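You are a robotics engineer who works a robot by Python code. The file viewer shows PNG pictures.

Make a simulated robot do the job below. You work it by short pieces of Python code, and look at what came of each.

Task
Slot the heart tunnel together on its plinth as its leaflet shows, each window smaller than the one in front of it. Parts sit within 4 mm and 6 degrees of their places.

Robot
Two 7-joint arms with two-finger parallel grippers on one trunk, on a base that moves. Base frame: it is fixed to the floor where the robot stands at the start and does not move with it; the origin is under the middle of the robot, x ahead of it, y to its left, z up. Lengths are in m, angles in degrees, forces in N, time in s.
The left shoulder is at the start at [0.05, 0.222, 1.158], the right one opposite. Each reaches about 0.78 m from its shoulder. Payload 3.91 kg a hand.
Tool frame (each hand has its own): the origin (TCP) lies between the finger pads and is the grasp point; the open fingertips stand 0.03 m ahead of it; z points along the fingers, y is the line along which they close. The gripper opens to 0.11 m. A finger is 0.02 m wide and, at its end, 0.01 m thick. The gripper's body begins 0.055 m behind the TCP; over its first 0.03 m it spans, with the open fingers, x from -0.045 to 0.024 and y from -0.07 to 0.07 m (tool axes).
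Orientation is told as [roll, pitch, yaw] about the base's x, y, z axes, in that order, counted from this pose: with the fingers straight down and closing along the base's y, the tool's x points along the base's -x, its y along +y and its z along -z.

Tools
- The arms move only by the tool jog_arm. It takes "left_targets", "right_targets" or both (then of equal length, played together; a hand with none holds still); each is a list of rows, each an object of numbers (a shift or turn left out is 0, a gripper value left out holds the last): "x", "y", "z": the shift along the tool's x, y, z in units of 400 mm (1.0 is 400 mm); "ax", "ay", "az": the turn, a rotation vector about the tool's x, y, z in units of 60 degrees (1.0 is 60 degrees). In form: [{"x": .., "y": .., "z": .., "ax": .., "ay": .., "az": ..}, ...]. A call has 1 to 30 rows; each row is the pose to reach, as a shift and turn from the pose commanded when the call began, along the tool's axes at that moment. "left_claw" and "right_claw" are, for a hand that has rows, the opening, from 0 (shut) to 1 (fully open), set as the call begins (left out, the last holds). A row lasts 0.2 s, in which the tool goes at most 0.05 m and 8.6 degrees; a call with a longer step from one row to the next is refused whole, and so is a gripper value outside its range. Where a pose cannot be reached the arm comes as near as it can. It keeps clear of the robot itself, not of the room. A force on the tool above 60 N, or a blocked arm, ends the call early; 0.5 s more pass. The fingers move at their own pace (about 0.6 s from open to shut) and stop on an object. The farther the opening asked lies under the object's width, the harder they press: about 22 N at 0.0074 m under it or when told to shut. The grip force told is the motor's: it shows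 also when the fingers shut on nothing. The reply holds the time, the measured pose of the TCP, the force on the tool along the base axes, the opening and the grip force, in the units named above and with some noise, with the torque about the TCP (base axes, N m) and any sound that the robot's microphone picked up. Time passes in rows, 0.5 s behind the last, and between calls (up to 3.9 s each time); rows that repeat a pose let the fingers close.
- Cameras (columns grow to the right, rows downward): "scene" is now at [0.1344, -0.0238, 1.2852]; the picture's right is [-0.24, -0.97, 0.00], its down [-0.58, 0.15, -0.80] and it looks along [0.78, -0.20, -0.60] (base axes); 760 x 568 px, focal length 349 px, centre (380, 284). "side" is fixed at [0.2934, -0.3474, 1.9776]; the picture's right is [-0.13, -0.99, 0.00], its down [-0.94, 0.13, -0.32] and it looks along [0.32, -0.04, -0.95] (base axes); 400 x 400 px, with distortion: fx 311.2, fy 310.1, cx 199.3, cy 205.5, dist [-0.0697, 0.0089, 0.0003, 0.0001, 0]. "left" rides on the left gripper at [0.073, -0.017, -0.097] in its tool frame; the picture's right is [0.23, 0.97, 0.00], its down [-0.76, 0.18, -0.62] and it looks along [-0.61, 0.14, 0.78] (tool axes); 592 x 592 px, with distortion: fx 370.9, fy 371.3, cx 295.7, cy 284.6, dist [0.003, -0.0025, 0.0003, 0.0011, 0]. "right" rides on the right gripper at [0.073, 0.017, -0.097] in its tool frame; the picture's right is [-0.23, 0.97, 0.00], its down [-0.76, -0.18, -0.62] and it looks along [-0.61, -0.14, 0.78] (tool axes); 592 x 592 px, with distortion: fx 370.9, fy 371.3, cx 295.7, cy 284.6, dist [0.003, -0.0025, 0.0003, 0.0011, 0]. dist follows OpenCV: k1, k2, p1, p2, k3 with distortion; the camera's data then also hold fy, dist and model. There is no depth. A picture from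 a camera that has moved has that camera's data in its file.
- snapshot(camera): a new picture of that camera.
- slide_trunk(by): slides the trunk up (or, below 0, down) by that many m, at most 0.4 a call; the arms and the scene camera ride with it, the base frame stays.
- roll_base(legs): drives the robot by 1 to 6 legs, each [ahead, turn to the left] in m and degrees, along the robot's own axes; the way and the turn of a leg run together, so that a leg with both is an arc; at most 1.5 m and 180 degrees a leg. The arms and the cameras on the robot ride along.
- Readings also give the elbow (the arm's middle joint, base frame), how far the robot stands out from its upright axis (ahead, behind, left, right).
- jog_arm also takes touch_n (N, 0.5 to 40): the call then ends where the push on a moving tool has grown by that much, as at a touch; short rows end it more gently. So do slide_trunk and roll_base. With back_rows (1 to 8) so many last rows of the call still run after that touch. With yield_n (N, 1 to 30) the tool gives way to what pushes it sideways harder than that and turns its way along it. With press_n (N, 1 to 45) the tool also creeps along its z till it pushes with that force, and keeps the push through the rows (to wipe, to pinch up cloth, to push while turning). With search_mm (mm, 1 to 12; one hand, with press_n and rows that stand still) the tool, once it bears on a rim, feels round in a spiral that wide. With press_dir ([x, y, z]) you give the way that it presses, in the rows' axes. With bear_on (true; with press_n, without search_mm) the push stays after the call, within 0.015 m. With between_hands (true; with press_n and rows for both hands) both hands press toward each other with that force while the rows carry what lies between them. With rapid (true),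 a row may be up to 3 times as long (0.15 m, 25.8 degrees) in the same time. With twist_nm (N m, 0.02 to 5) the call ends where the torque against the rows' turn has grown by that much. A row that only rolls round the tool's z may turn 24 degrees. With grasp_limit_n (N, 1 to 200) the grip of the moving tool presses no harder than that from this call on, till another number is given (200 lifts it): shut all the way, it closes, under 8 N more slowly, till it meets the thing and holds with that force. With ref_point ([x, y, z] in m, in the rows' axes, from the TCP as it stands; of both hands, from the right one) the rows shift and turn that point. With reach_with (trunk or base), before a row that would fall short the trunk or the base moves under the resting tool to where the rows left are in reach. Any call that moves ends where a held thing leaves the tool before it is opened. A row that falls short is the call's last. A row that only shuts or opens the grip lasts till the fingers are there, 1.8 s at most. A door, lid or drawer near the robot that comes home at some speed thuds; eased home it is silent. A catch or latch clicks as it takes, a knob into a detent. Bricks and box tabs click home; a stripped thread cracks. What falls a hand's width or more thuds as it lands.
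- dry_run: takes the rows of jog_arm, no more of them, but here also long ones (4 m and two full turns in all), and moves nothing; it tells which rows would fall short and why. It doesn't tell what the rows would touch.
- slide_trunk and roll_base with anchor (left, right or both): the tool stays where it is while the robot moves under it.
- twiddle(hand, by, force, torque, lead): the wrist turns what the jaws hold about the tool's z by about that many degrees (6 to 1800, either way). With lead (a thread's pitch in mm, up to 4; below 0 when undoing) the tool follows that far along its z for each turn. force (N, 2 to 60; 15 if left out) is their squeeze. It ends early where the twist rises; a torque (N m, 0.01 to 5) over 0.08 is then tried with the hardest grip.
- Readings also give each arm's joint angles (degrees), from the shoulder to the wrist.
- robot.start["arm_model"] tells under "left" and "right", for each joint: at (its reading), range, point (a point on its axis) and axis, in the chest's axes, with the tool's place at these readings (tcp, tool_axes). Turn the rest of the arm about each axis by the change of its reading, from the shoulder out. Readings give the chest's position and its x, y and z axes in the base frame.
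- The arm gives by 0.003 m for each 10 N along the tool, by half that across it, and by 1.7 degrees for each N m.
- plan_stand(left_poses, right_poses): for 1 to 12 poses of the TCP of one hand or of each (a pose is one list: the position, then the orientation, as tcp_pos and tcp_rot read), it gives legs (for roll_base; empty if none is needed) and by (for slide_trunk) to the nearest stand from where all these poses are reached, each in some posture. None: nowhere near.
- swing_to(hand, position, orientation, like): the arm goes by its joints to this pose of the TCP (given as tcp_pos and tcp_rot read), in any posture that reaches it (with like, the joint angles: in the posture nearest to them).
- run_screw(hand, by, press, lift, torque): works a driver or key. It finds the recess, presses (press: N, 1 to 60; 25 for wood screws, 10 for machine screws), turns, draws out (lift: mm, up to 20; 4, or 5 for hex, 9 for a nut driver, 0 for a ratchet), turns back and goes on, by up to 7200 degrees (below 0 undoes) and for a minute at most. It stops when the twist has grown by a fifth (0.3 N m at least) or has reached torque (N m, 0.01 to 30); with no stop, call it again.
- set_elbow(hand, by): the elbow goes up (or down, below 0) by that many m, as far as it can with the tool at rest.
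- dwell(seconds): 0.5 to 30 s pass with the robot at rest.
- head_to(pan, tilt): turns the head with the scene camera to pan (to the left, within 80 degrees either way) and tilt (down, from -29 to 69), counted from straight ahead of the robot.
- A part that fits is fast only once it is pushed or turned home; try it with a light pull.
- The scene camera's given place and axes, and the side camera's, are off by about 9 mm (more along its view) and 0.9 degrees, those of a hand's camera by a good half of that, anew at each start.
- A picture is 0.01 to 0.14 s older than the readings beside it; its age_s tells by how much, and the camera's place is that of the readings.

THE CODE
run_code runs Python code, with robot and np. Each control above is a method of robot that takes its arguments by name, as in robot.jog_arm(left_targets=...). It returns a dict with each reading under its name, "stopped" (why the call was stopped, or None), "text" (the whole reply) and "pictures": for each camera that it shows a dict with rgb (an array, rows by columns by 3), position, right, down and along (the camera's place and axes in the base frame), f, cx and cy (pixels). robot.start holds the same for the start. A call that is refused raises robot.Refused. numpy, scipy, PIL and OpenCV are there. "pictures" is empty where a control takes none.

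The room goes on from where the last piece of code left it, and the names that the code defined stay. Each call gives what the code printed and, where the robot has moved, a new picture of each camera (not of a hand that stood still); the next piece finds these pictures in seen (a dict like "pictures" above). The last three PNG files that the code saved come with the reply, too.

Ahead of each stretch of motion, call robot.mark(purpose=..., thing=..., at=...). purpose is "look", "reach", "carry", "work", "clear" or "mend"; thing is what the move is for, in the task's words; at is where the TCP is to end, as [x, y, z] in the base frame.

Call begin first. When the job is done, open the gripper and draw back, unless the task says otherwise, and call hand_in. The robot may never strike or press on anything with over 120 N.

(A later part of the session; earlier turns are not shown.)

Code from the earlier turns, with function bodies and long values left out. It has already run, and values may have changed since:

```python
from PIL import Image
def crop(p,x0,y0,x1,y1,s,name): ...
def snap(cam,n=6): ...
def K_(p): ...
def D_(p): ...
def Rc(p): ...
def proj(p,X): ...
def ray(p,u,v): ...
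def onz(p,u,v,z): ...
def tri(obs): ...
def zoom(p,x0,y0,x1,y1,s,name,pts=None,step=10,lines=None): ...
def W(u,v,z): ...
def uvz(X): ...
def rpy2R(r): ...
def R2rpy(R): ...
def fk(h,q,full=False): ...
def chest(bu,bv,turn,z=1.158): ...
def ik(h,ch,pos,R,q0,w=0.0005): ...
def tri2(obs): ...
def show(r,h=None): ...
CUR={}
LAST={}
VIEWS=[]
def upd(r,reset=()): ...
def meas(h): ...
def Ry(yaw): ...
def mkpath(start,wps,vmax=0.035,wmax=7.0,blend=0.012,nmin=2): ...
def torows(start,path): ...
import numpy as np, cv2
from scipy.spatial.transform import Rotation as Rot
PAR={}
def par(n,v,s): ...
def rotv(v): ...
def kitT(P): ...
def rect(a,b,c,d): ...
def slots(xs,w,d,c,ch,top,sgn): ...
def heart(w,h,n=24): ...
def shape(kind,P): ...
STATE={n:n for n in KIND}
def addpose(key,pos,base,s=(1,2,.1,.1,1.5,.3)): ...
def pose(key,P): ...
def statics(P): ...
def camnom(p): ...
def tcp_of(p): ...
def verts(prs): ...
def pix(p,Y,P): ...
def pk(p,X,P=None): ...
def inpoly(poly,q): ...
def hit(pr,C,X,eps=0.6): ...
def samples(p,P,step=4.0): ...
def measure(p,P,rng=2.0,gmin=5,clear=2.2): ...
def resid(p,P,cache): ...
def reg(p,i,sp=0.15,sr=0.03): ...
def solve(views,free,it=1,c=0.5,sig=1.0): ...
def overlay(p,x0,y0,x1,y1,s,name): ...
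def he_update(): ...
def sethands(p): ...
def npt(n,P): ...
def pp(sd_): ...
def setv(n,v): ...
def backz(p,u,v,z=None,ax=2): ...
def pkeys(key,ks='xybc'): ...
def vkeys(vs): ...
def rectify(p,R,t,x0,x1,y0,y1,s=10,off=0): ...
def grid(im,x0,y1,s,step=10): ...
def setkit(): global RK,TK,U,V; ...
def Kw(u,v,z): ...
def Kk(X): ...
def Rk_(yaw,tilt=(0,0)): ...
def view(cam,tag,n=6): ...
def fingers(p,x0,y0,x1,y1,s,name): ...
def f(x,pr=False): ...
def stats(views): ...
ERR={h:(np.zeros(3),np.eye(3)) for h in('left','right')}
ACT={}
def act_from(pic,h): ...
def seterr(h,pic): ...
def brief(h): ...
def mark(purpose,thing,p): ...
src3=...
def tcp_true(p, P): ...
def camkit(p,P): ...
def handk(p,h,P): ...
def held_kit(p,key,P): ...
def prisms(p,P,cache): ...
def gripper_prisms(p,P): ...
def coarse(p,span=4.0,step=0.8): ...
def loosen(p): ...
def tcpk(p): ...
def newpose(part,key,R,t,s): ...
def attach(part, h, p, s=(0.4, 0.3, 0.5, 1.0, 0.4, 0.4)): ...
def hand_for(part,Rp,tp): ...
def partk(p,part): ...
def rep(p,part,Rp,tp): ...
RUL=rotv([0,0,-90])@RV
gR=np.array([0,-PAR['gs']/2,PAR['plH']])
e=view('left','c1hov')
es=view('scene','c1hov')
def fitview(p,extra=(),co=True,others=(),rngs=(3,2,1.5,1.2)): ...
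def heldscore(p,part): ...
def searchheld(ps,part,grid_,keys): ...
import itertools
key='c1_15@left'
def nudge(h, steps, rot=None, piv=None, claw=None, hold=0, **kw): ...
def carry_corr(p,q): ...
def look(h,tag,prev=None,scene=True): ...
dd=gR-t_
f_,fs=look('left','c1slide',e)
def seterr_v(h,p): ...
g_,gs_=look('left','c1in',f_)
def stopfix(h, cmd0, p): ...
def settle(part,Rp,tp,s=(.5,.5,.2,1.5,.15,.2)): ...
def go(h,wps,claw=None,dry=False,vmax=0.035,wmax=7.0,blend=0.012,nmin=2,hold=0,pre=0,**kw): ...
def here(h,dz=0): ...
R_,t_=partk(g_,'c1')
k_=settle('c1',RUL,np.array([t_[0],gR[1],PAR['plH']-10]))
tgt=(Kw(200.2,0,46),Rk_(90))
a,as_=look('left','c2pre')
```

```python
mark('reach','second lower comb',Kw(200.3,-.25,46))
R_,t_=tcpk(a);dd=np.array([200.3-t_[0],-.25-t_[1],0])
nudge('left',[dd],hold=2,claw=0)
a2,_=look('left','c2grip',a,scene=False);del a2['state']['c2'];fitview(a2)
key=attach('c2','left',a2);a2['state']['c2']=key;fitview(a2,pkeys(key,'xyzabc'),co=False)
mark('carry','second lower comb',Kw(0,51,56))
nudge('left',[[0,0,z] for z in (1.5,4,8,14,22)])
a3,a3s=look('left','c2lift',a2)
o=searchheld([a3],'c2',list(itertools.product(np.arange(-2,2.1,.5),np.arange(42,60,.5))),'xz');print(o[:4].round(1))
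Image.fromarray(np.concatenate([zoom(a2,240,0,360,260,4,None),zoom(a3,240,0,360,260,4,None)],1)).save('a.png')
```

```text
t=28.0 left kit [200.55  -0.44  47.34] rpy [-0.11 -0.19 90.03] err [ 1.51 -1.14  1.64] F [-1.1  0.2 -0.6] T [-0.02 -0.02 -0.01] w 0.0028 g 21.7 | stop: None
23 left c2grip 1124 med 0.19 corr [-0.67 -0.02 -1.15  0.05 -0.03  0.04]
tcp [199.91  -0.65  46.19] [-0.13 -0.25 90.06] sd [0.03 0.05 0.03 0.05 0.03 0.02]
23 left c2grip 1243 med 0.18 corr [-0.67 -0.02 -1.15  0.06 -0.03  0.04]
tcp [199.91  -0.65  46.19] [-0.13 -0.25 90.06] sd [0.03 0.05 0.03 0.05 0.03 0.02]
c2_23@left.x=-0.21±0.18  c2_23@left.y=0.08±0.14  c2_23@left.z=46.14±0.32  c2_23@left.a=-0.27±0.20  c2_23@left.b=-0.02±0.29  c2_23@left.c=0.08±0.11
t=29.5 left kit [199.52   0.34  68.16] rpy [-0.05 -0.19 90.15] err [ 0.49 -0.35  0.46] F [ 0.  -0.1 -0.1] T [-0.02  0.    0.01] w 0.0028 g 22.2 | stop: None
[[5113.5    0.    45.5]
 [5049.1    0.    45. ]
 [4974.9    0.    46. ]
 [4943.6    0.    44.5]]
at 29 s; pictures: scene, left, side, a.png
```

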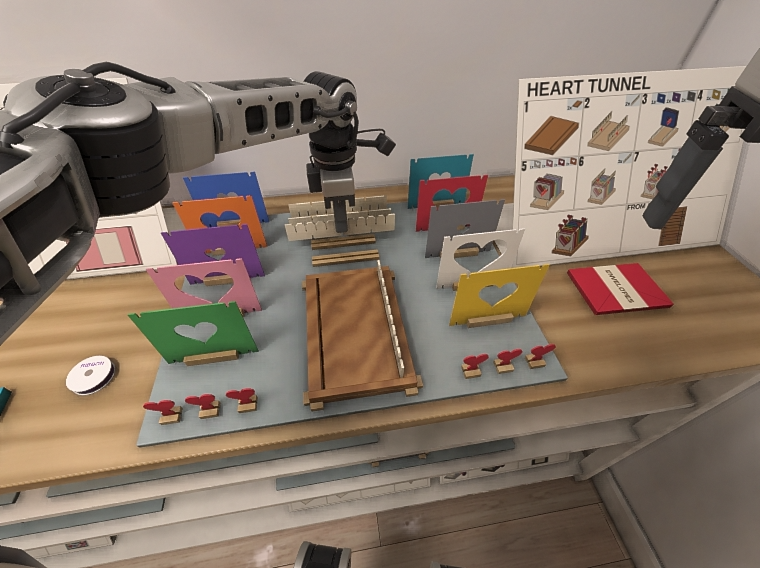

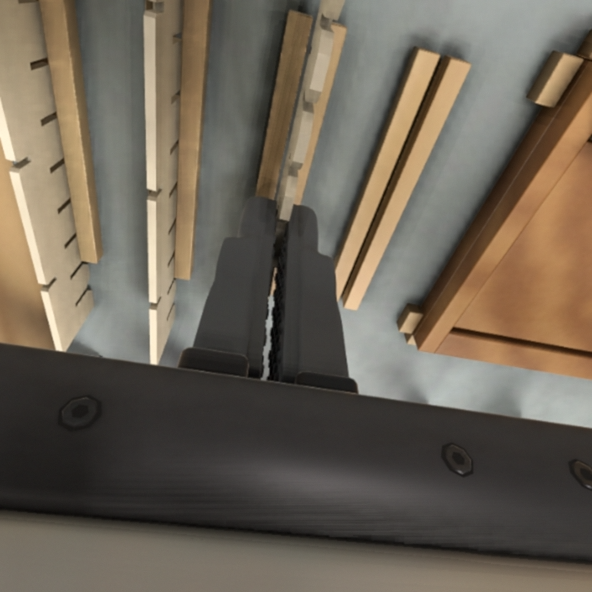

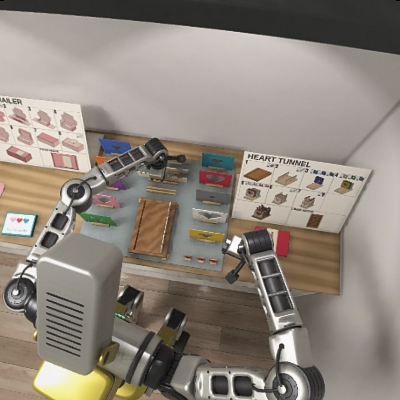

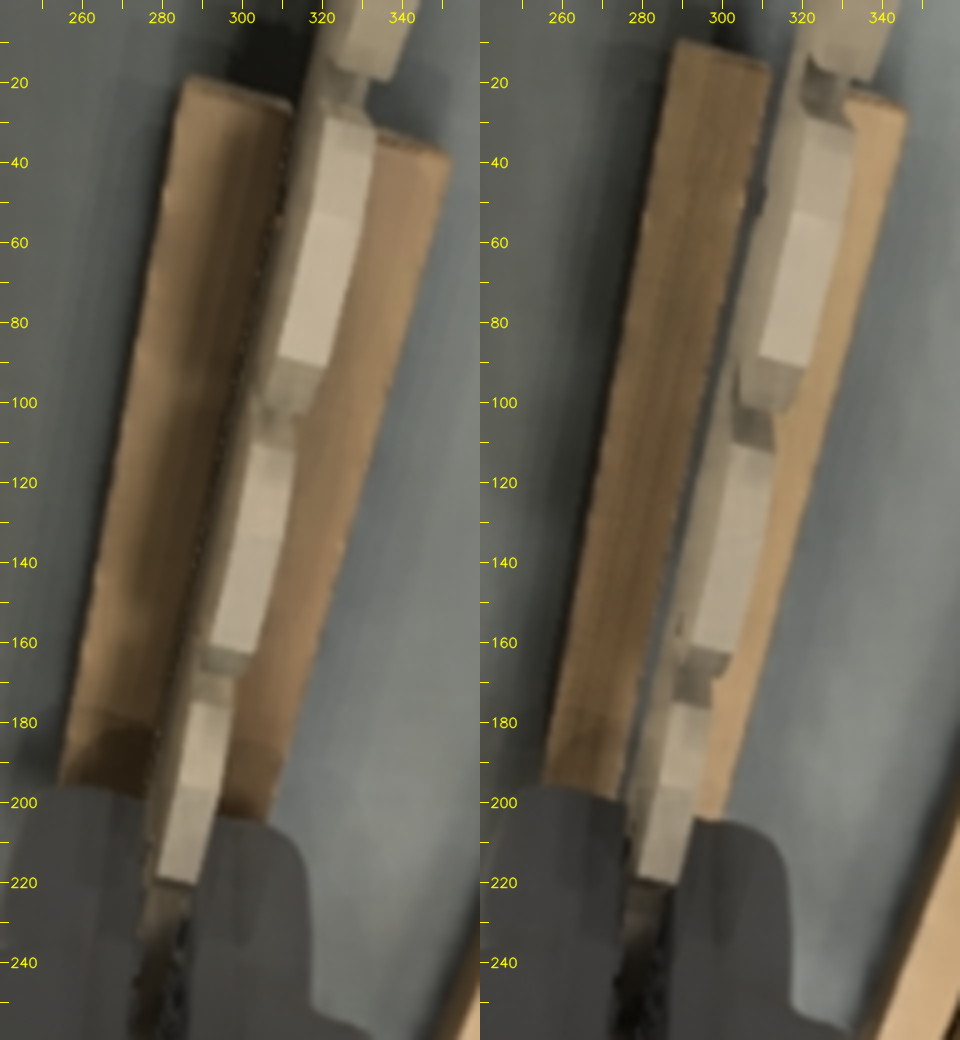

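```python
gL_=np.array([0,PAR['gs']/2,PAR['plH']])
cur=here('left')
ERR['left']=(RK@np.array([0,-.2,.3])/1000,RK@rotv([-.05,-.13,0.05])@RK.T)
hov=hand_for('c2',RUL,gL_+[0,0,5])
go('left',[(here('left',45)[0],here('left')[1]),(hov[0]+[0,0,.04],hov[1]),hov],vmax=0.03,blend=0.008)
e,es=look('left','c2hov')
fitview(e,pkeys(key,'xyzabc'),others=[es]);rep(e,'c2',RUL,gL_);seterr_v('left',e)
overlay(e,100,0,560,400,3,'a.png');overlay(es,290,280,420,410,9,'b.png')
```

```text
t=33.5 left kit [-0.06 50.33 71.43] rpy [-0.29  0.01  0.14] err [ 0.34 -0.88  0.48] F [-0.4 -1.  -0.1] T [-0.    0.01  0.  ] w 0.0028 g 21.6 | stop: None
26 left c2hov 573 med 0.18 corr [-0.34 -0.15 -1.81  0.27 -0.07  0.04]
27 scene c2hov 1281 med 0.16 corr [-0.05 -0.03  0.07  0.01 -0.01 -0.  ]
tcp [-0.34 50.09 69.63] [-0.    0.03  0.19] sd [0.07 0.08 0.1  0.06 0.07 0.03]
c2_23@left.x=-0.24±0.18  c2_23@left.y=0.09±0.11  c2_23@left.z=46.15±0.32  c2_23@left.a=-0.22±0.14  c2_23@left.b=-0.01±0.28  c2_23@left.c=-0.01±0.10
c2 c2hov origin-target [-0.12 -0.7   3.36] rot [0.21 0.26 0.2 ]
ERR [ 0.05 -1.12 -1.33] [0.22 0.13 0.16]
at 33 s; pictures: scene, left, side, a.png, b.png
```

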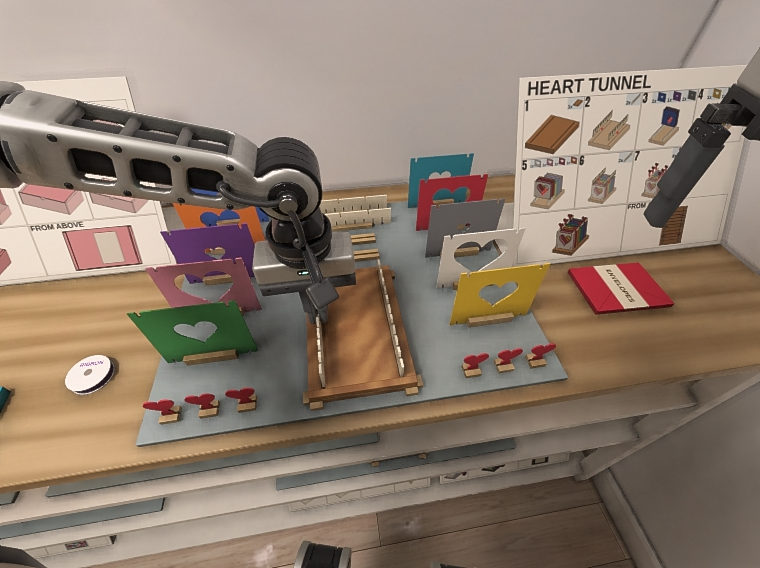

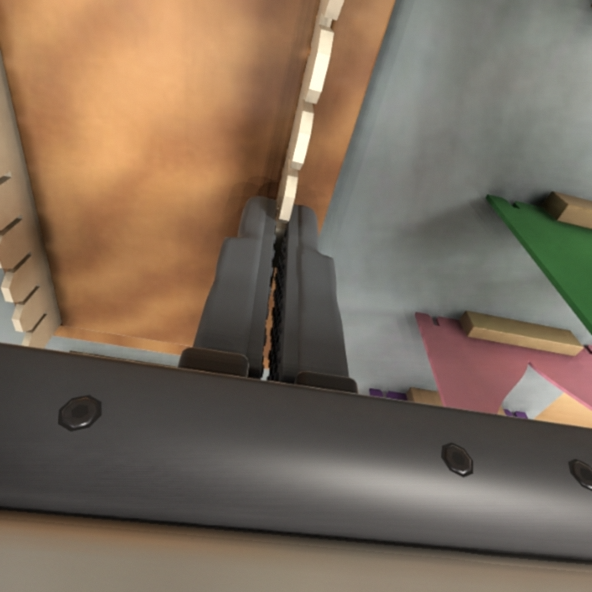

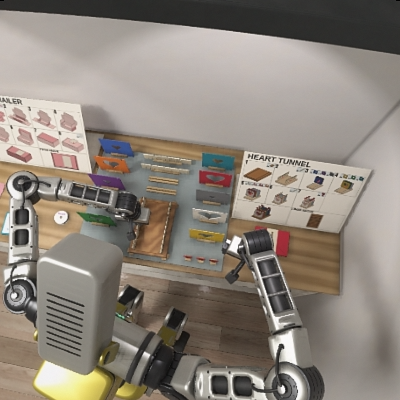

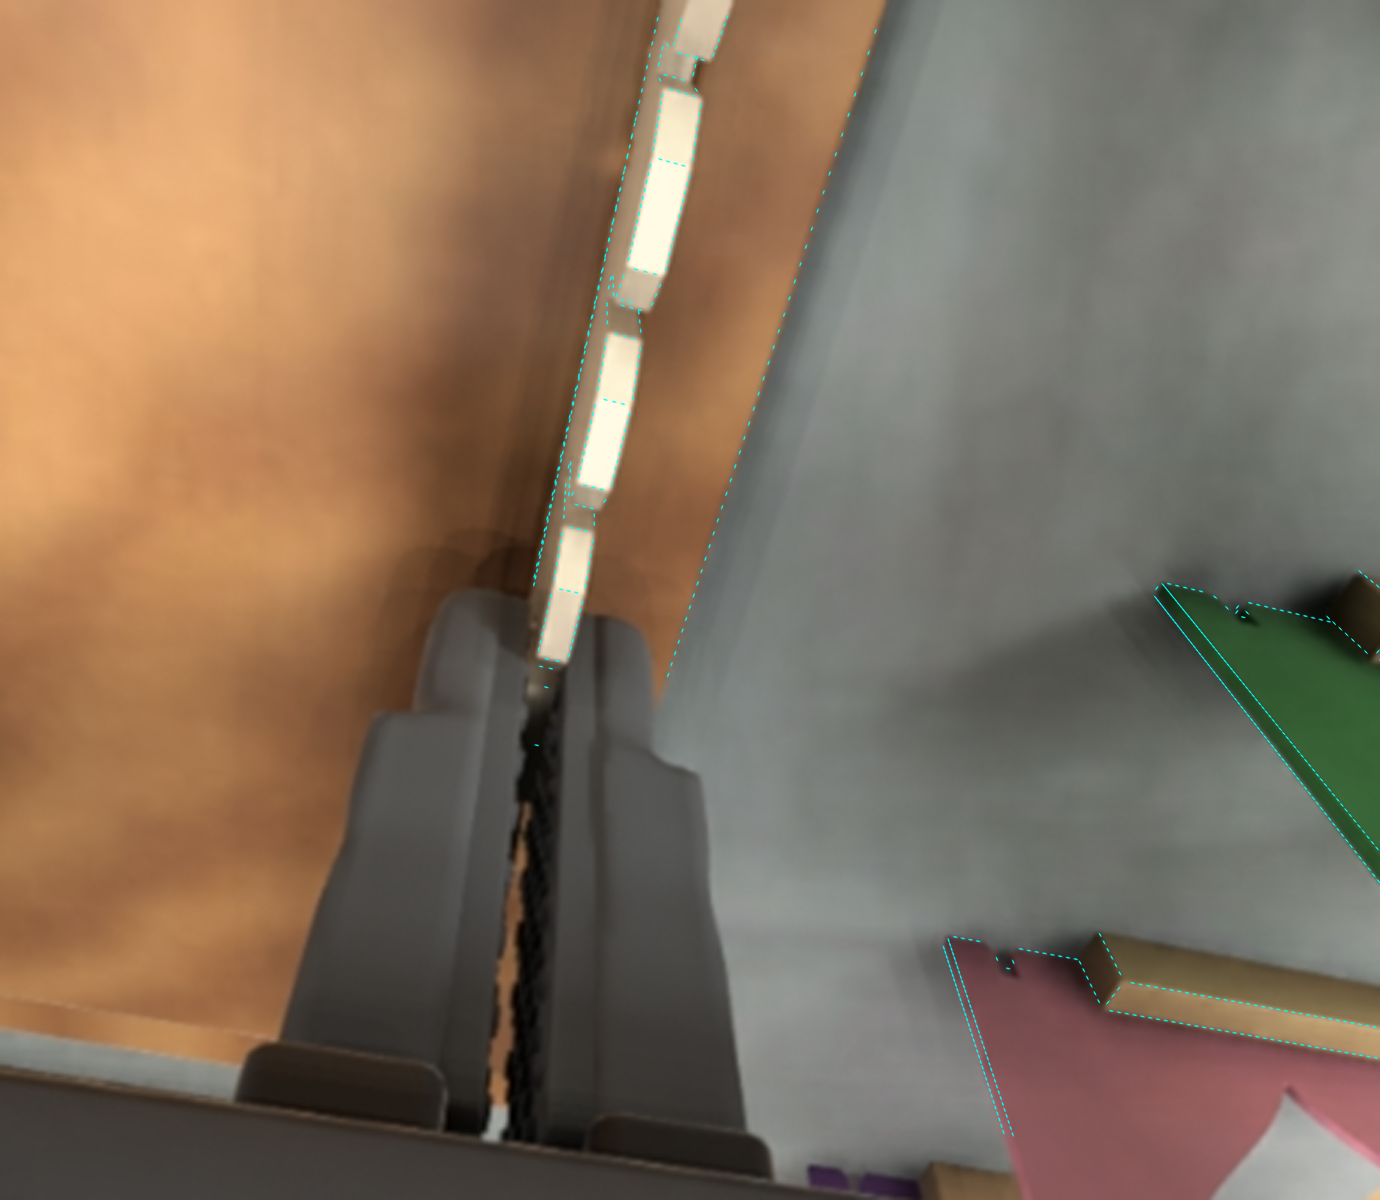

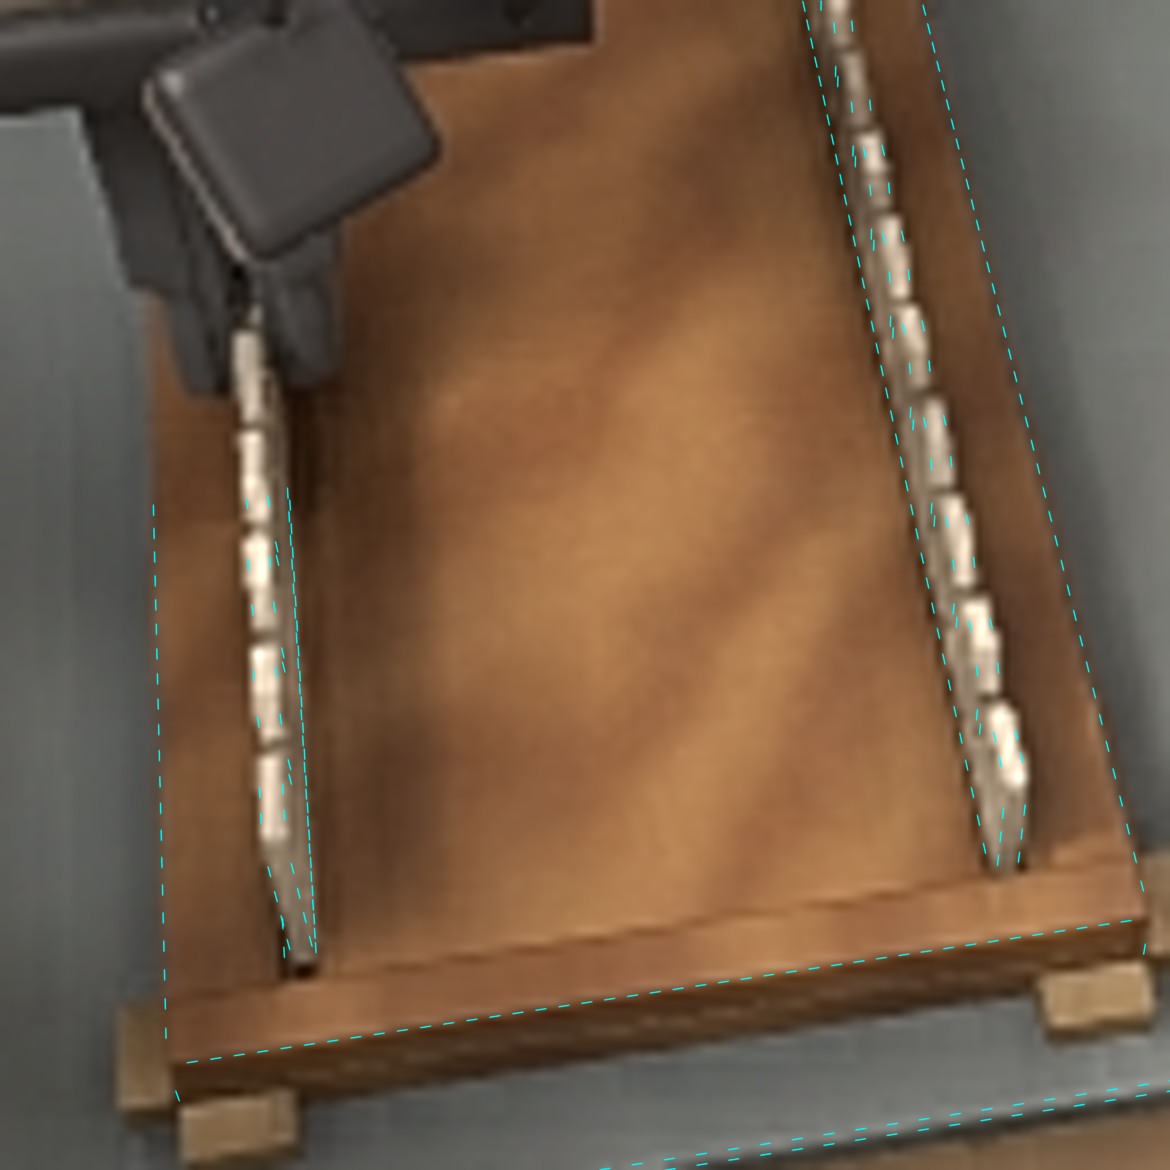

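```python
GP='def gripper_prisms'+src3.split('def gripper_prisms')[1].split('def coarse')[0]
GP=GP.replace("        box(-47,27,-75,75,-110,-53)","        if p['cam']!=h: box(-47,27,-75,75,-110,-53)\n        else: box(-14,14,-w-24,w+24,-70,-40)");exec(GP)
uu,vv=np.meshgrid(np.arange(592),np.arange(592))
MASK={'left':vv>343+85*uu/592-4,'right':vv>380-0.143*uu-4}
for p in VIEWS:
    if p['cam'] in MASK: p['mask']=MASK[p['cam']]
def view(cam,tag,n=6):
    p=snap(cam,n); p['cam']=cam;p['tag']=tag;p['read']=dict(LAST)
    if cam in CUR: p['cmd']=CUR[cam];p['mask']=MASK[cam]
    VIEWS.append(p);reg(p,len(VIEWS)-1);sethands(p);loosen(p);return p
fitview(e,pkeys(key,'xyzabc'),others=[es],co=False);rep(e,'c2',RUL,gL_);seterr_v('left',e)
def corr_of(p,part,Rp,tp):
    R,t=partk(p,part);return tp-t,-np.degrees(Rot.from_matrix(R@Rp.T).as_rotvec()),t
dd,rr_,pv_=corr_of(e,'c2',RUL,gL_)
def lower(h,dd,rr_,pv_,zs,**kw):
    st=CUR[h];p,R=st;dR=RK@rotv(rr_)@RK.T;c=Kw(*pv_);cmd=(c+dR@(p-c)+RK@np.array([dd[0],dd[1],0])/1000,dR@R)
    r=nudge(h,[[dd[0],dd[1],-z] for z in zs],rot=rr_,piv=pv_,**kw);return r,cmd
r,cmd=lower('left',dd,rr_*[0,0.5,1],pv_,(0.5,2,5,8,11,13.5,15.5),touch_n=5)
g_,gs_=look('left','c2in',e)
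fitview(g_,pkeys(key,'xyzabc'),others=[gs_]);rep(g_,'c2',RUL,gL_)
if r['stopped']: stopfix('left',cmd,g_)
overlay(g_,0,0,592,420,2.5,'a.png')
```

```text
26 left c2hov 614 med 0.18 corr [-0.35 -0.14 -1.81  0.27 -0.08  0.04]
27 scene c2hov 1281 med 0.16 corr [-0.05 -0.03  0.07  0.01 -0.01 -0.  ]
tcp [-0.36 50.1  69.63] [-0.01  0.02  0.19] sd [0.06 0.07 0.1  0.06 0.07 0.03]
c2_23@left.x=-0.24±0.18  c2_23@left.y=0.08±0.11  c2_23@left.z=46.15±0.32  c2_23@left.a=-0.20±0.15  c2_23@left.b=-0.01±0.28  c2_23@left.c=-0.02±0.10
c2 c2hov origin-target [-0.13 -0.71  3.35] rot [0.19 0.26 0.2 ]
ERR [ 0.04 -1.11 -1.33] [0.21 0.12 0.16]
t=35.0 left kit [-1.33 52.77 66.47] rpy [-0.33 -0.02 -0.48] err [ 0.04 -1.11 -1.33] F [ 0.3 -0.6  0.5] T [0.   0.03 0.03] w 0.0028 g 22.3 | stop: stopped in row 5 (left hand): the force on the tool changed by as much as was asked; the commanded pose now lies on the row's line, as far along as the tool got
    ["stopped in row 5 (left hand): the force on the tool changed by as much as was asked; the commanded pose now lies on the row's line, as far along as the tool got"]
28 left c2in 536 med 0.20 corr [ 0.63 -1.21 -2.13  0.18 -0.15  0.04]
29 scene c2in 1292 med 0.16 corr [-0.05 -0.14  0.08  0.01 -0.01  0.  ]
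tcp [-0.39 51.79 64.34] [-0.12 -0.11 -0.44] sd [0.07 0.07 0.13 0.06 0.08 0.03]
c2_23@left.x=-0.22±0.18  c2_23@left.y=-0.03±0.19  c2_23@left.z=46.05±0.32  c2_23@left.a=-0.01±0.30  c2_23@left.b=0.16±0.28  c2_23@left.c=-0.14±0.11
c2 c2in origin-target [-0.08  0.78 -1.83] rot [-0.11  0.3  -0.3 ]
at 35 s; pictures: scene, left, side, a.png
```

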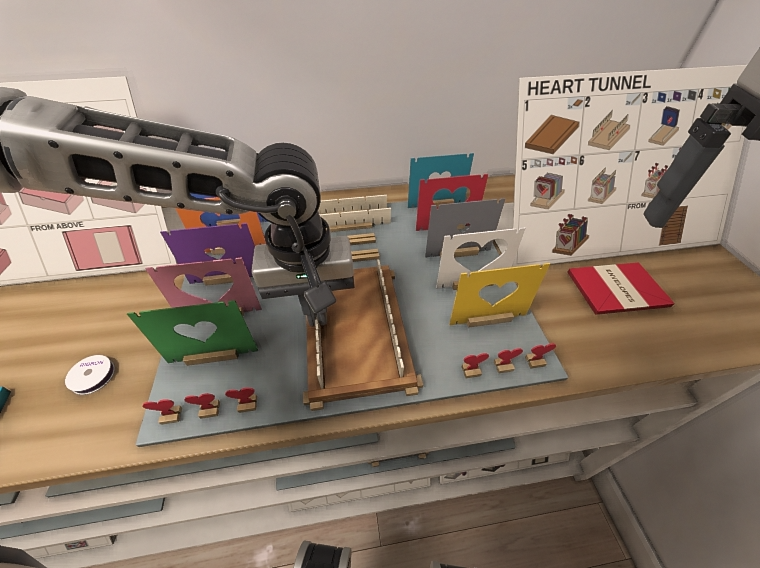

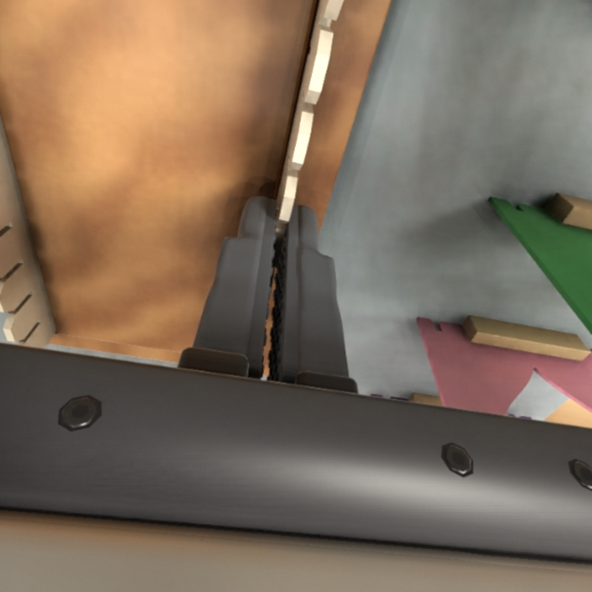

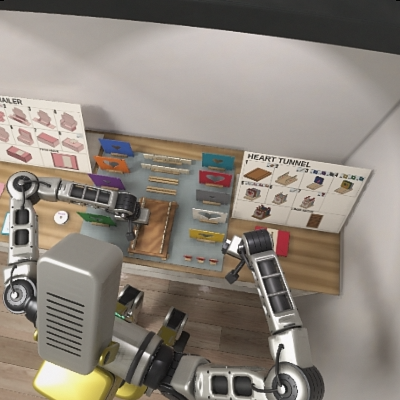

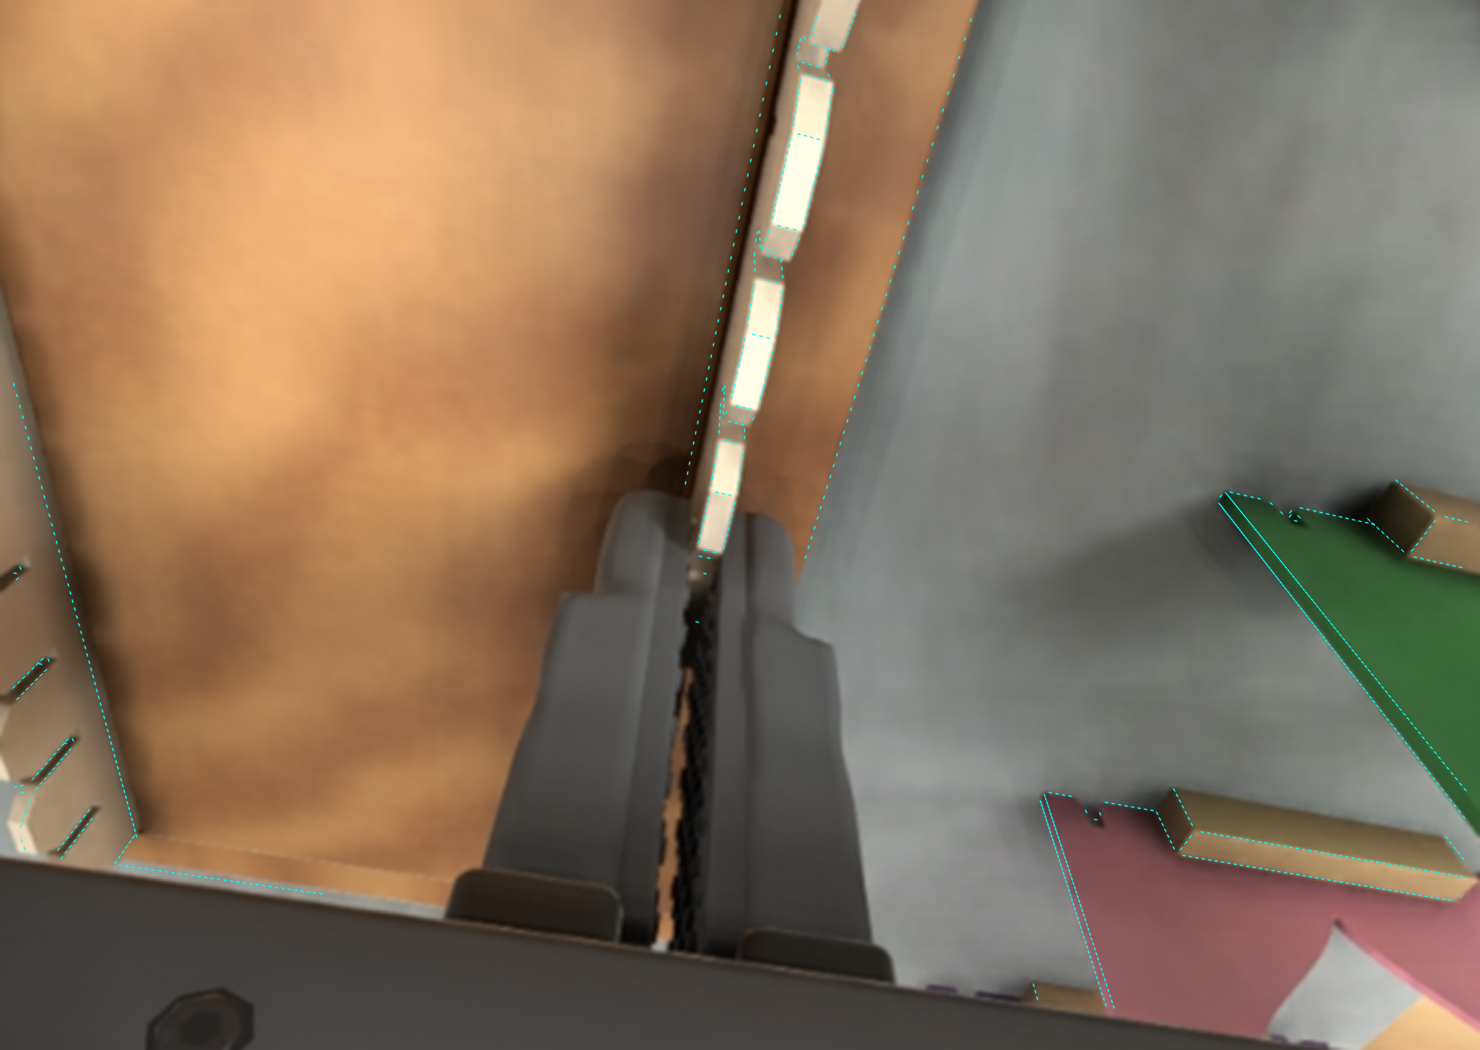

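```python
dd,rr_,pv_=corr_of(g_,'c2',RUL,gL_)
r,cmd=lower('left',dd*0.85,rr_*[0,0,.7],pv_,(-0.3,0,1.5,4,7,9,11),touch_n=5)
g2,g2s=look('left','c2in2',g_)
fitview(g2,pkeys(key,'xyzabc'),others=[g2s]);rep(g2,'c2',RUL,gL_)
if r['stopped']: stopfix('left',cmd,g2)
im=VIEWS[13]['rgbf'];z_=np.clip(255*(im/140)**0.7,0,255).astype(np.uint8)
zoom(z_,480,90,592,170,10,'a.png')
im=VIEWS[11]['rgbf'];z_=np.clip(255*(im/140)**0.7,0,255).astype(np.uint8)
zoom(z_,430,50,542,130,10,'b.png')
```

```text
t=36.9 left kit [-0.76 51.59 57.86] rpy [-0.53 -0.61  0.07] err [-0.46  0.34  4.82] F [-0.4  0.1  2.2] T [ 0.04  0.2  -0.04] w 0.0028 g 21.9 | stop: None
30 left c2in2 456 med 0.16 corr [-0.05 -0.34 -1.42  0.04  0.16  0.06]
31 scene c2in2 1268 med 0.16 corr [-0.06 -0.14  0.08  0.   -0.02  0.01]
tcp [-0.71 51.25 56.44] [-0.54 -0.44  0.13] sd [0.07 0.07 0.14 0.05 0.09 0.03]
c2_23@left.x=-0.23±0.18  c2_23@left.y=-0.09±0.19  c2_23@left.z=46.04±0.33  c2_23@left.a=0.07±0.31  c2_23@left.b=0.14±0.28  c2_23@left.c=0.05±0.11
c2 c2in2 origin-target [-0.12 -0.15 -9.71] rot [-0.61 -0.05  0.07]
at 37 s; pictures: scene, left, side, a.png, b.png
```

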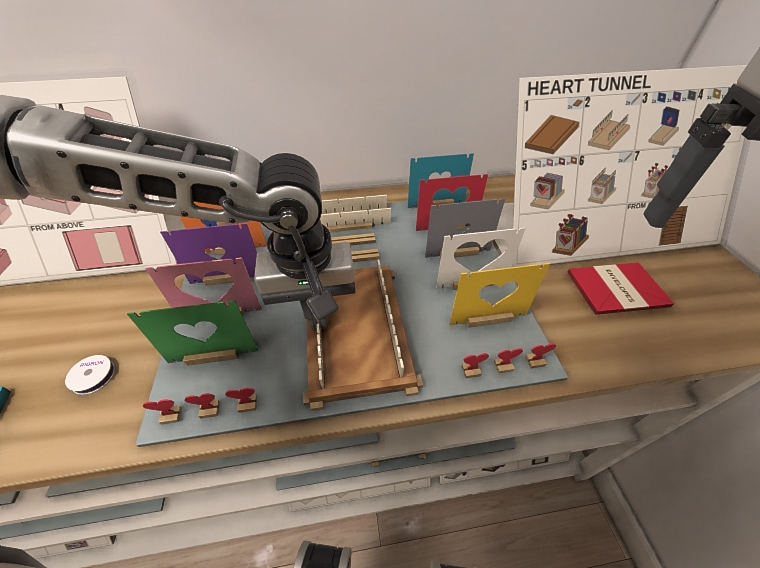

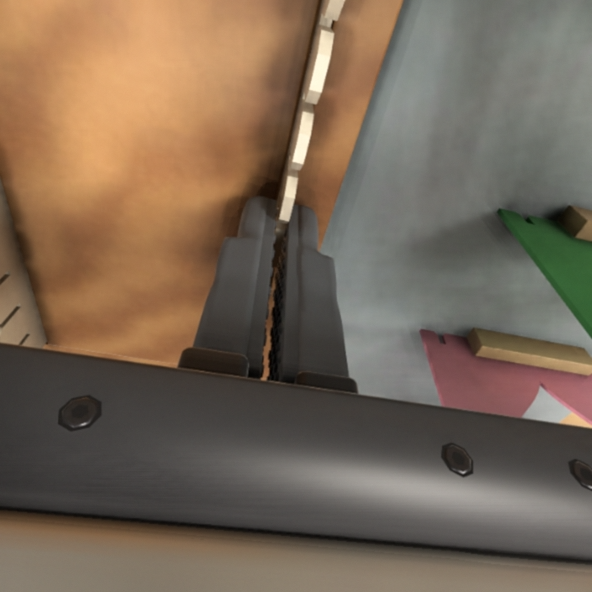

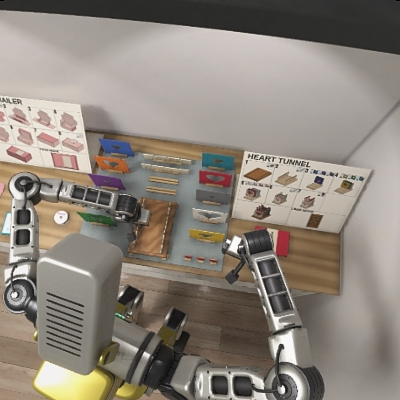

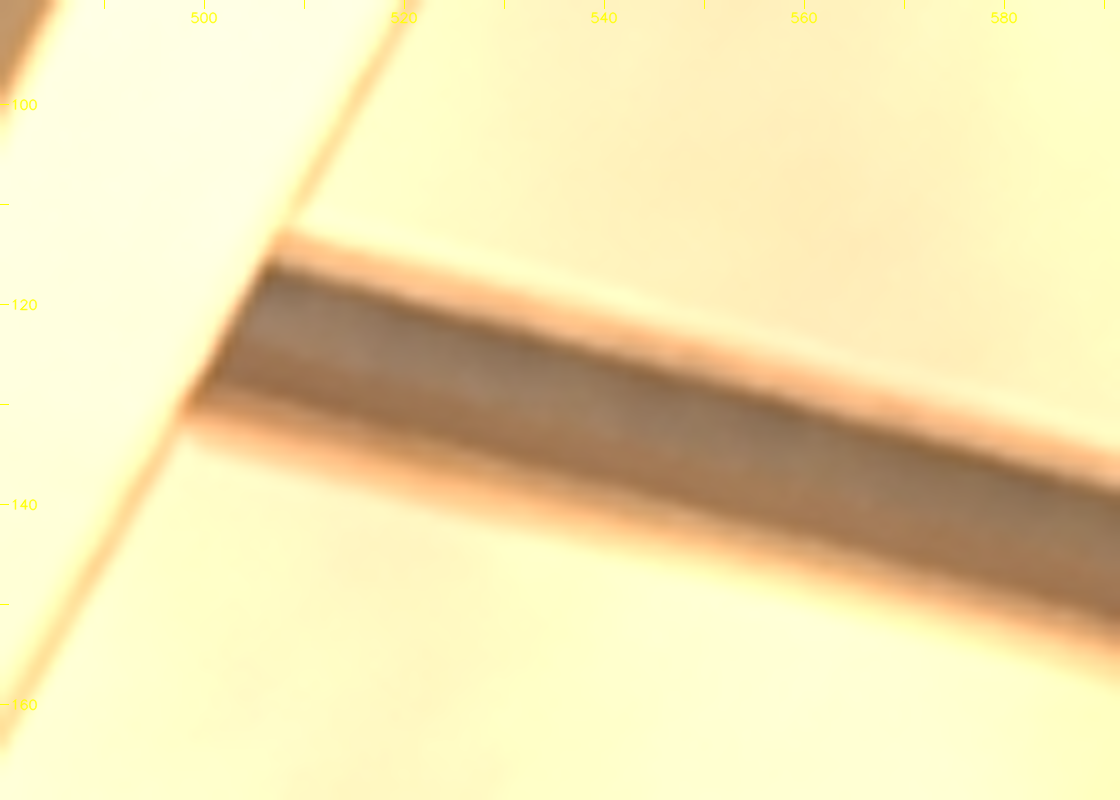

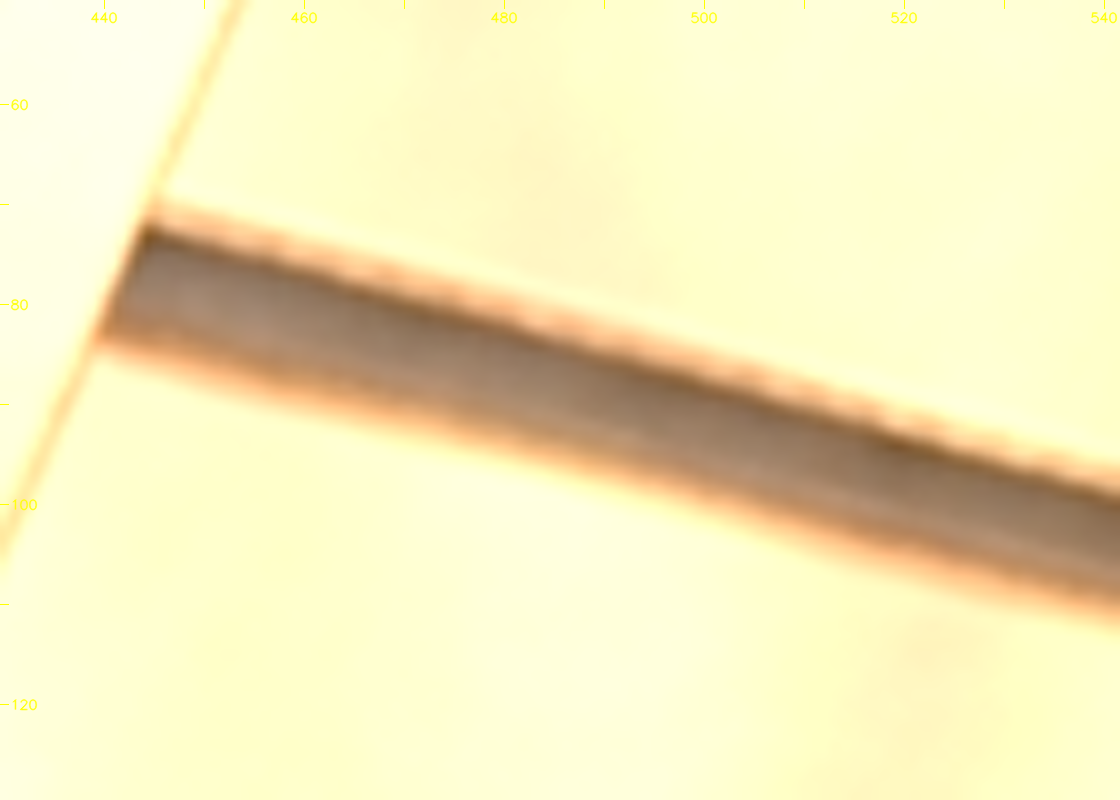

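```python
def base_after(legs):
    x,y,hd=LAST['robot x, y, heading'];hd=np.radians(hd)
    for d,t in legs:
        t=np.radians(t);c=d if abs(t)<1e-6 else 2*d/t*np.sin(t/2);x+=c*np.cos(hd+t/2);y+=c*np.sin(hd+t/2);hd+=t
    return Kk([x,y,0])[:2].round(0),round(np.degrees(hd)-PAR['kyaw'],1)
def ps(p,R): return [float(x) for x in p]+[float(x) for x in R2rpy(R)]
print('now',base_after([]))
Lp=lambda u,v,z=125:ps(Kw(u,v,z),Rk_(90));Rp=lambda u,v,z=125:ps(Kw(u,v,z),Rk_(-90))
Q={'grey':dict(right_poses=[Rp(139,-205),Rp(81,0,145)]),'blue':dict(left_poses=[Lp(291,205),Lp(45,0,145)]),'teal':dict(right_poses=[Rp(291,-205),Rp(27,0,145)]),
'grey+purple':dict(right_poses=[Rp(139,-205),Rp(81,0,145)],left_poses=[Lp(139,205)]),
'orange+red':dict(right_poses=[Rp(215,-205)],left_poses=[Lp(215,205)]),
'o+r190':dict(right_poses=[Rp(190,-205)],left_poses=[Lp(190,205)]),
'o+r230':dict(right_poses=[Rp(230,-205)],left_poses=[Lp(230,205)]),
'o+r250':dict(right_poses=[Rp(250,-205)],left_poses=[Lp(250,205)]),
'blue+tealL':dict(left_poses=[Lp(291,205),Lp(291,-205)]),
'c4':dict(left_poses=[Lp(290,0,55)]),
'far350':dict(left_poses=[Lp(350,205)]),'far380':dict(left_poses=[Lp(380,205)]),'far400':dict(left_poses=[Lp(400,205)]),
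'blue+yellow':dict(left_poses=[Lp(291,205)],right_poses=[Rp(-13,-205)]),'blue+white':dict(left_poses=[Lp(291,205)],right_poses=[Rp(63,-205)]),'blue+grey':dict(left_poses=[Lp(291,205)],right_poses=[Rp(139,-205)])}
for k,q in Q.items():
    r=robot.plan_stand(**q);print(k,r.get('legs'),r.get('by'),base_after(r['legs']) if r.get('legs') is not None else None)
```

```text
now (array([-418.,   33.]), np.float64(-16.6))
grey [[-0.075, 0.0], [0.0, 60.0]] 0.0 (array([-490.,   54.]), np.float64(43.4))
blue [[0.0, -90.0], [0.075, 0.0], [0.0, 60.0]] 0.0 (array([-440.,  -39.]), np.float64(-46.6))
teal [[0.0, -90.0], [0.075, 0.0], [0.0, 150.0]] 0.0 (array([-440.,  -39.]), np.float64(43.4))
grey+purple [[0.0, -90.0], [0.075, 0.0], [0.0, 105.0]] 0.0 (array([-440.,  -39.]), np.float64(-1.6))
orange+red None None None
o+r190 None None None
o+r230 None None None
o+r250 None None None
blue+tealL None None None
c4 [[0.0, -90.0], [0.075, 0.0], [0.0, 30.0]] -0.1 (array([-440.,  -39.]), np.float64(-76.6))
far350 None None None
far380 None None None
far400 None None None
blue+yellow None None None
blue+white None None None
blue+grey None None None
at 37 s; pictures: scene, side
```

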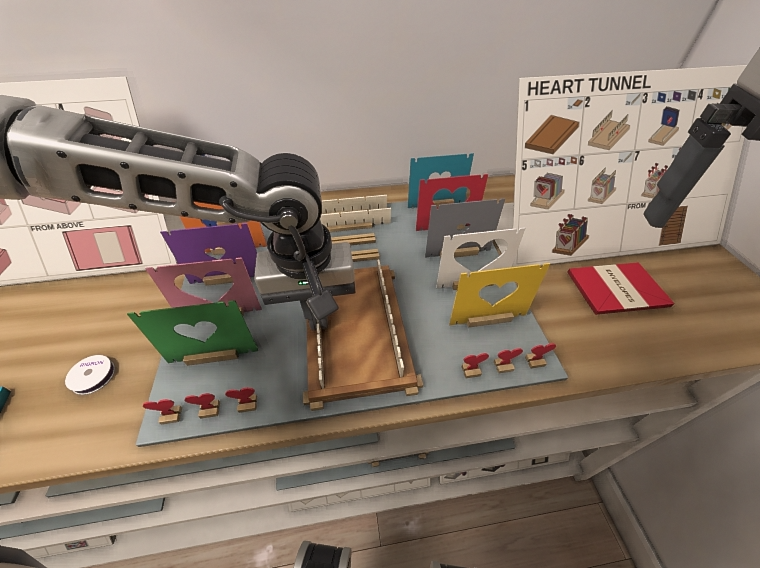

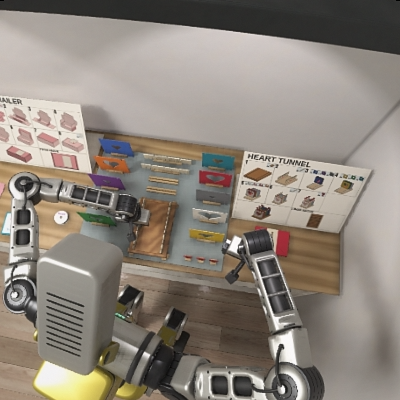

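```python
def chestk(bu,bv,turn): 
    c=Kw(bu,bv,0);c[2]=1.158;return c,rotv([0,0,PAR['kyaw']+turn])
def iktest(h,ch,lst,q0,yaws):
    for yaw in yaws:
        q=np.array(q0,float)
        for nm,u,v,z in lst:
            qq=q.copy()
            best=None
            for q7 in(-120,0,120):
                qq[6]=q7;s=ik(h,ch,Kw(u,v,z),Rk_(yaw),qq)
                if best is None or s[1]+s[2]*.001<best[1]+best[2]*.001-1e-4: best=s
            q=best[0];print(h,nm,yaw,q.round(0),round(best[1]*1000,1),round(best[2],1),'elbow',Kk(W(*best[3])).round(0))
qR=[92,40,98,90,87,86,0]
iktest('right',chestk(-424,33,62),[('grey',139,-205,125),('s1',81,0,150),('purple',139,205,125),('blue',291,205,125),('teal',291,-205,125),('s4',27,0,150)],qR,(-90,90))
iktest('right',chestk(-424,33,42),[('green',-13,205,125),('yellow',-13,-205,125),('orange',215,205,125),('s7',-27,0,150),('c4',290,0,55)],qR,(-90,90))
print(LAST['right_joint angles'],Kk(LAST['right_tcp_pos']),Kk(LAST['right_elbow']))
sc0,sd0=VIEWS[0],VIEWS[2]
def trik(obs):
    A=np.zeros((3,3));b=np.zeros(3)
    for p,u,v in obs:
        R,C=camkit(p,PAR);n=cv2.undistortPoints(np.array([[[u,v]]],float),K_(p),D_(p)).ravel();d=R@np.r_[n,1];d/=np.linalg.norm(d);M=np.eye(3)-np.outer(d,d);A+=M;b+=M@C
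    X=np.linalg.solve(A,b);return X.round(1),[(pk(p,X)[0]-[u,v]).round(1) for p,u,v in obs]
print('RleafTL',trik([(VIEWS[10],519.5,78),(VIEWS[1],350.3,168),(sd0,244,150.5)]))
print('LleafTR',trik([(sc0,287.5,130),(VIEWS[10],127,77),(sd0,81,104)]))
print('LleafBR',trik([(sc0,289.5,256),(sd0,91.5,173)]),'RleafBL',trik([(sc0,546.5,284),(sd0,231.3,217.3)]))
```

```text
right grey -90 [  99.   38.   93.  105.   86.   80. -171.] 0.0 0.0 elbow [ 75.  72. 364.]
right s1 -90 [ 103.   -6.   96.  129.   83.   78. -150.] 0.0 0.0 elbow [-77. 235. 395.]
right purple -90 [  98.  -19.  102.   98.   84.   79. -106.] 0.0 0.0 elbow [-139.  262.  366.]
right blue -90 [ 93.  13. 100.  50.  81.  84. -90.] 0.0 0.0 elbow [  4. 186. 342.]
right teal -90 [  95.   52.   95.   60.   83.   84. -140.] 0.0 0.0 elbow [ 92.   2. 344.]
right s4 -90 [ 101.  -13.   94.  141.   85.   80. -155.] 0.0 0.0 elbow [-109.  250.  386.]
right grey 90 [ 92.  38.  93. 105.  90.  85.   9.] 0.0 0.0 elbow [ 76.  76. 338.]
right s1 90 [ 92.  -6.  89. 129.  88.  90.  29.] 0.0 0.0 elbow [-76. 242. 341.]
right purple 90 [ 90. -20.  93.  98.  91.  87.  74.] 0.0 0.0 elbow [-143.  265.  329.]
right blue 90 [89. 12. 92. 50. 90. 88. 90.] 0.0 0.0 elbow [  3. 187. 325.]
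right teal 90 [88. 52. 93. 60. 90. 88. 40.] 0.0 0.0 elbow [ 92.   4. 325.]
right s4 90 [ 89. -13.  87. 141.  89.  93.  24.] 0.0 0.0 elbow [-108.  255.  326.]
right green -90 [119. -22. 146.  90.  65.  82. -94.] 33.6 32.0 elbow [-119.  145.  455.]
right yellow -90 [ 146.   15.  113.  137.   61.   29. -171.] 0.0 0.0 elbow [-53. -61. 562.]
right orange -90 [105. -11. 131.  51.  54.  72. -77.] 0.0 0.0 elbow [-52. 126. 392.]
right s7 -90 [ 147.  -22.  146.  140.   65.   42. -127.] 2.7 3.0 elbow [-182.   88.  557.]
right c4 -90 [ 100.   14.  134.   52.   50.   63. -100.] 0.0 0.0 elbow [ 29.  29. 366.]
right green 90 [119. -22. 146.  90.  65.  82.  86.] 33.5 32.0 elbow [-118.  145.  454.]
right yellow 90 [ 147.   15.  113.  138. -119.  -29. -171.] 0.0 0.0 elbow [-53. -61. 562.]
right orange 90 [ 105.  -11.  131.   51. -126.  -72.  -77.] 0.0 0.0 elbow [-52. 126. 392.]
right s7 90 [ 147.  -22.  146.  140. -115.  -42. -127.] 2.7 2.9 elbow [-182.   88.  557.]
right c4 90 [ 100.   14.  134.   52. -130.  -63. -100.] 0.0 0.0 elbow [ 29.  29. 366.]
[-25.2, 137.5, 31.9, 108.8, -50.3, 75.4, -142.7] [-114.2536 -327.4021  277.8027] [-385.5728 -412.0529  526.3027]
RleafTL (array([ 238.3, -290.3,  256.2]), [array([ 0.2, -0.3]), array([-0.5,  0.2]), array([0.2, 0.1])])
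LleafTR (array([340.9, 298.1, 253.6]), [array([ 0.1, -0.1]), array([0.7, 0.3]), array([-0.3, -0. ])])
LleafBR (array([190.5, 299.1,  -4.7]), [array([-0.6, -0.2]), array([0.4, 0.1])]) RleafBL (array([  85. , -292.5,    2.3]), [array([-0.5, -0.2]), array([0.2, 0.2])])
at 37 s; pictures: none, as the robot has not moved
```

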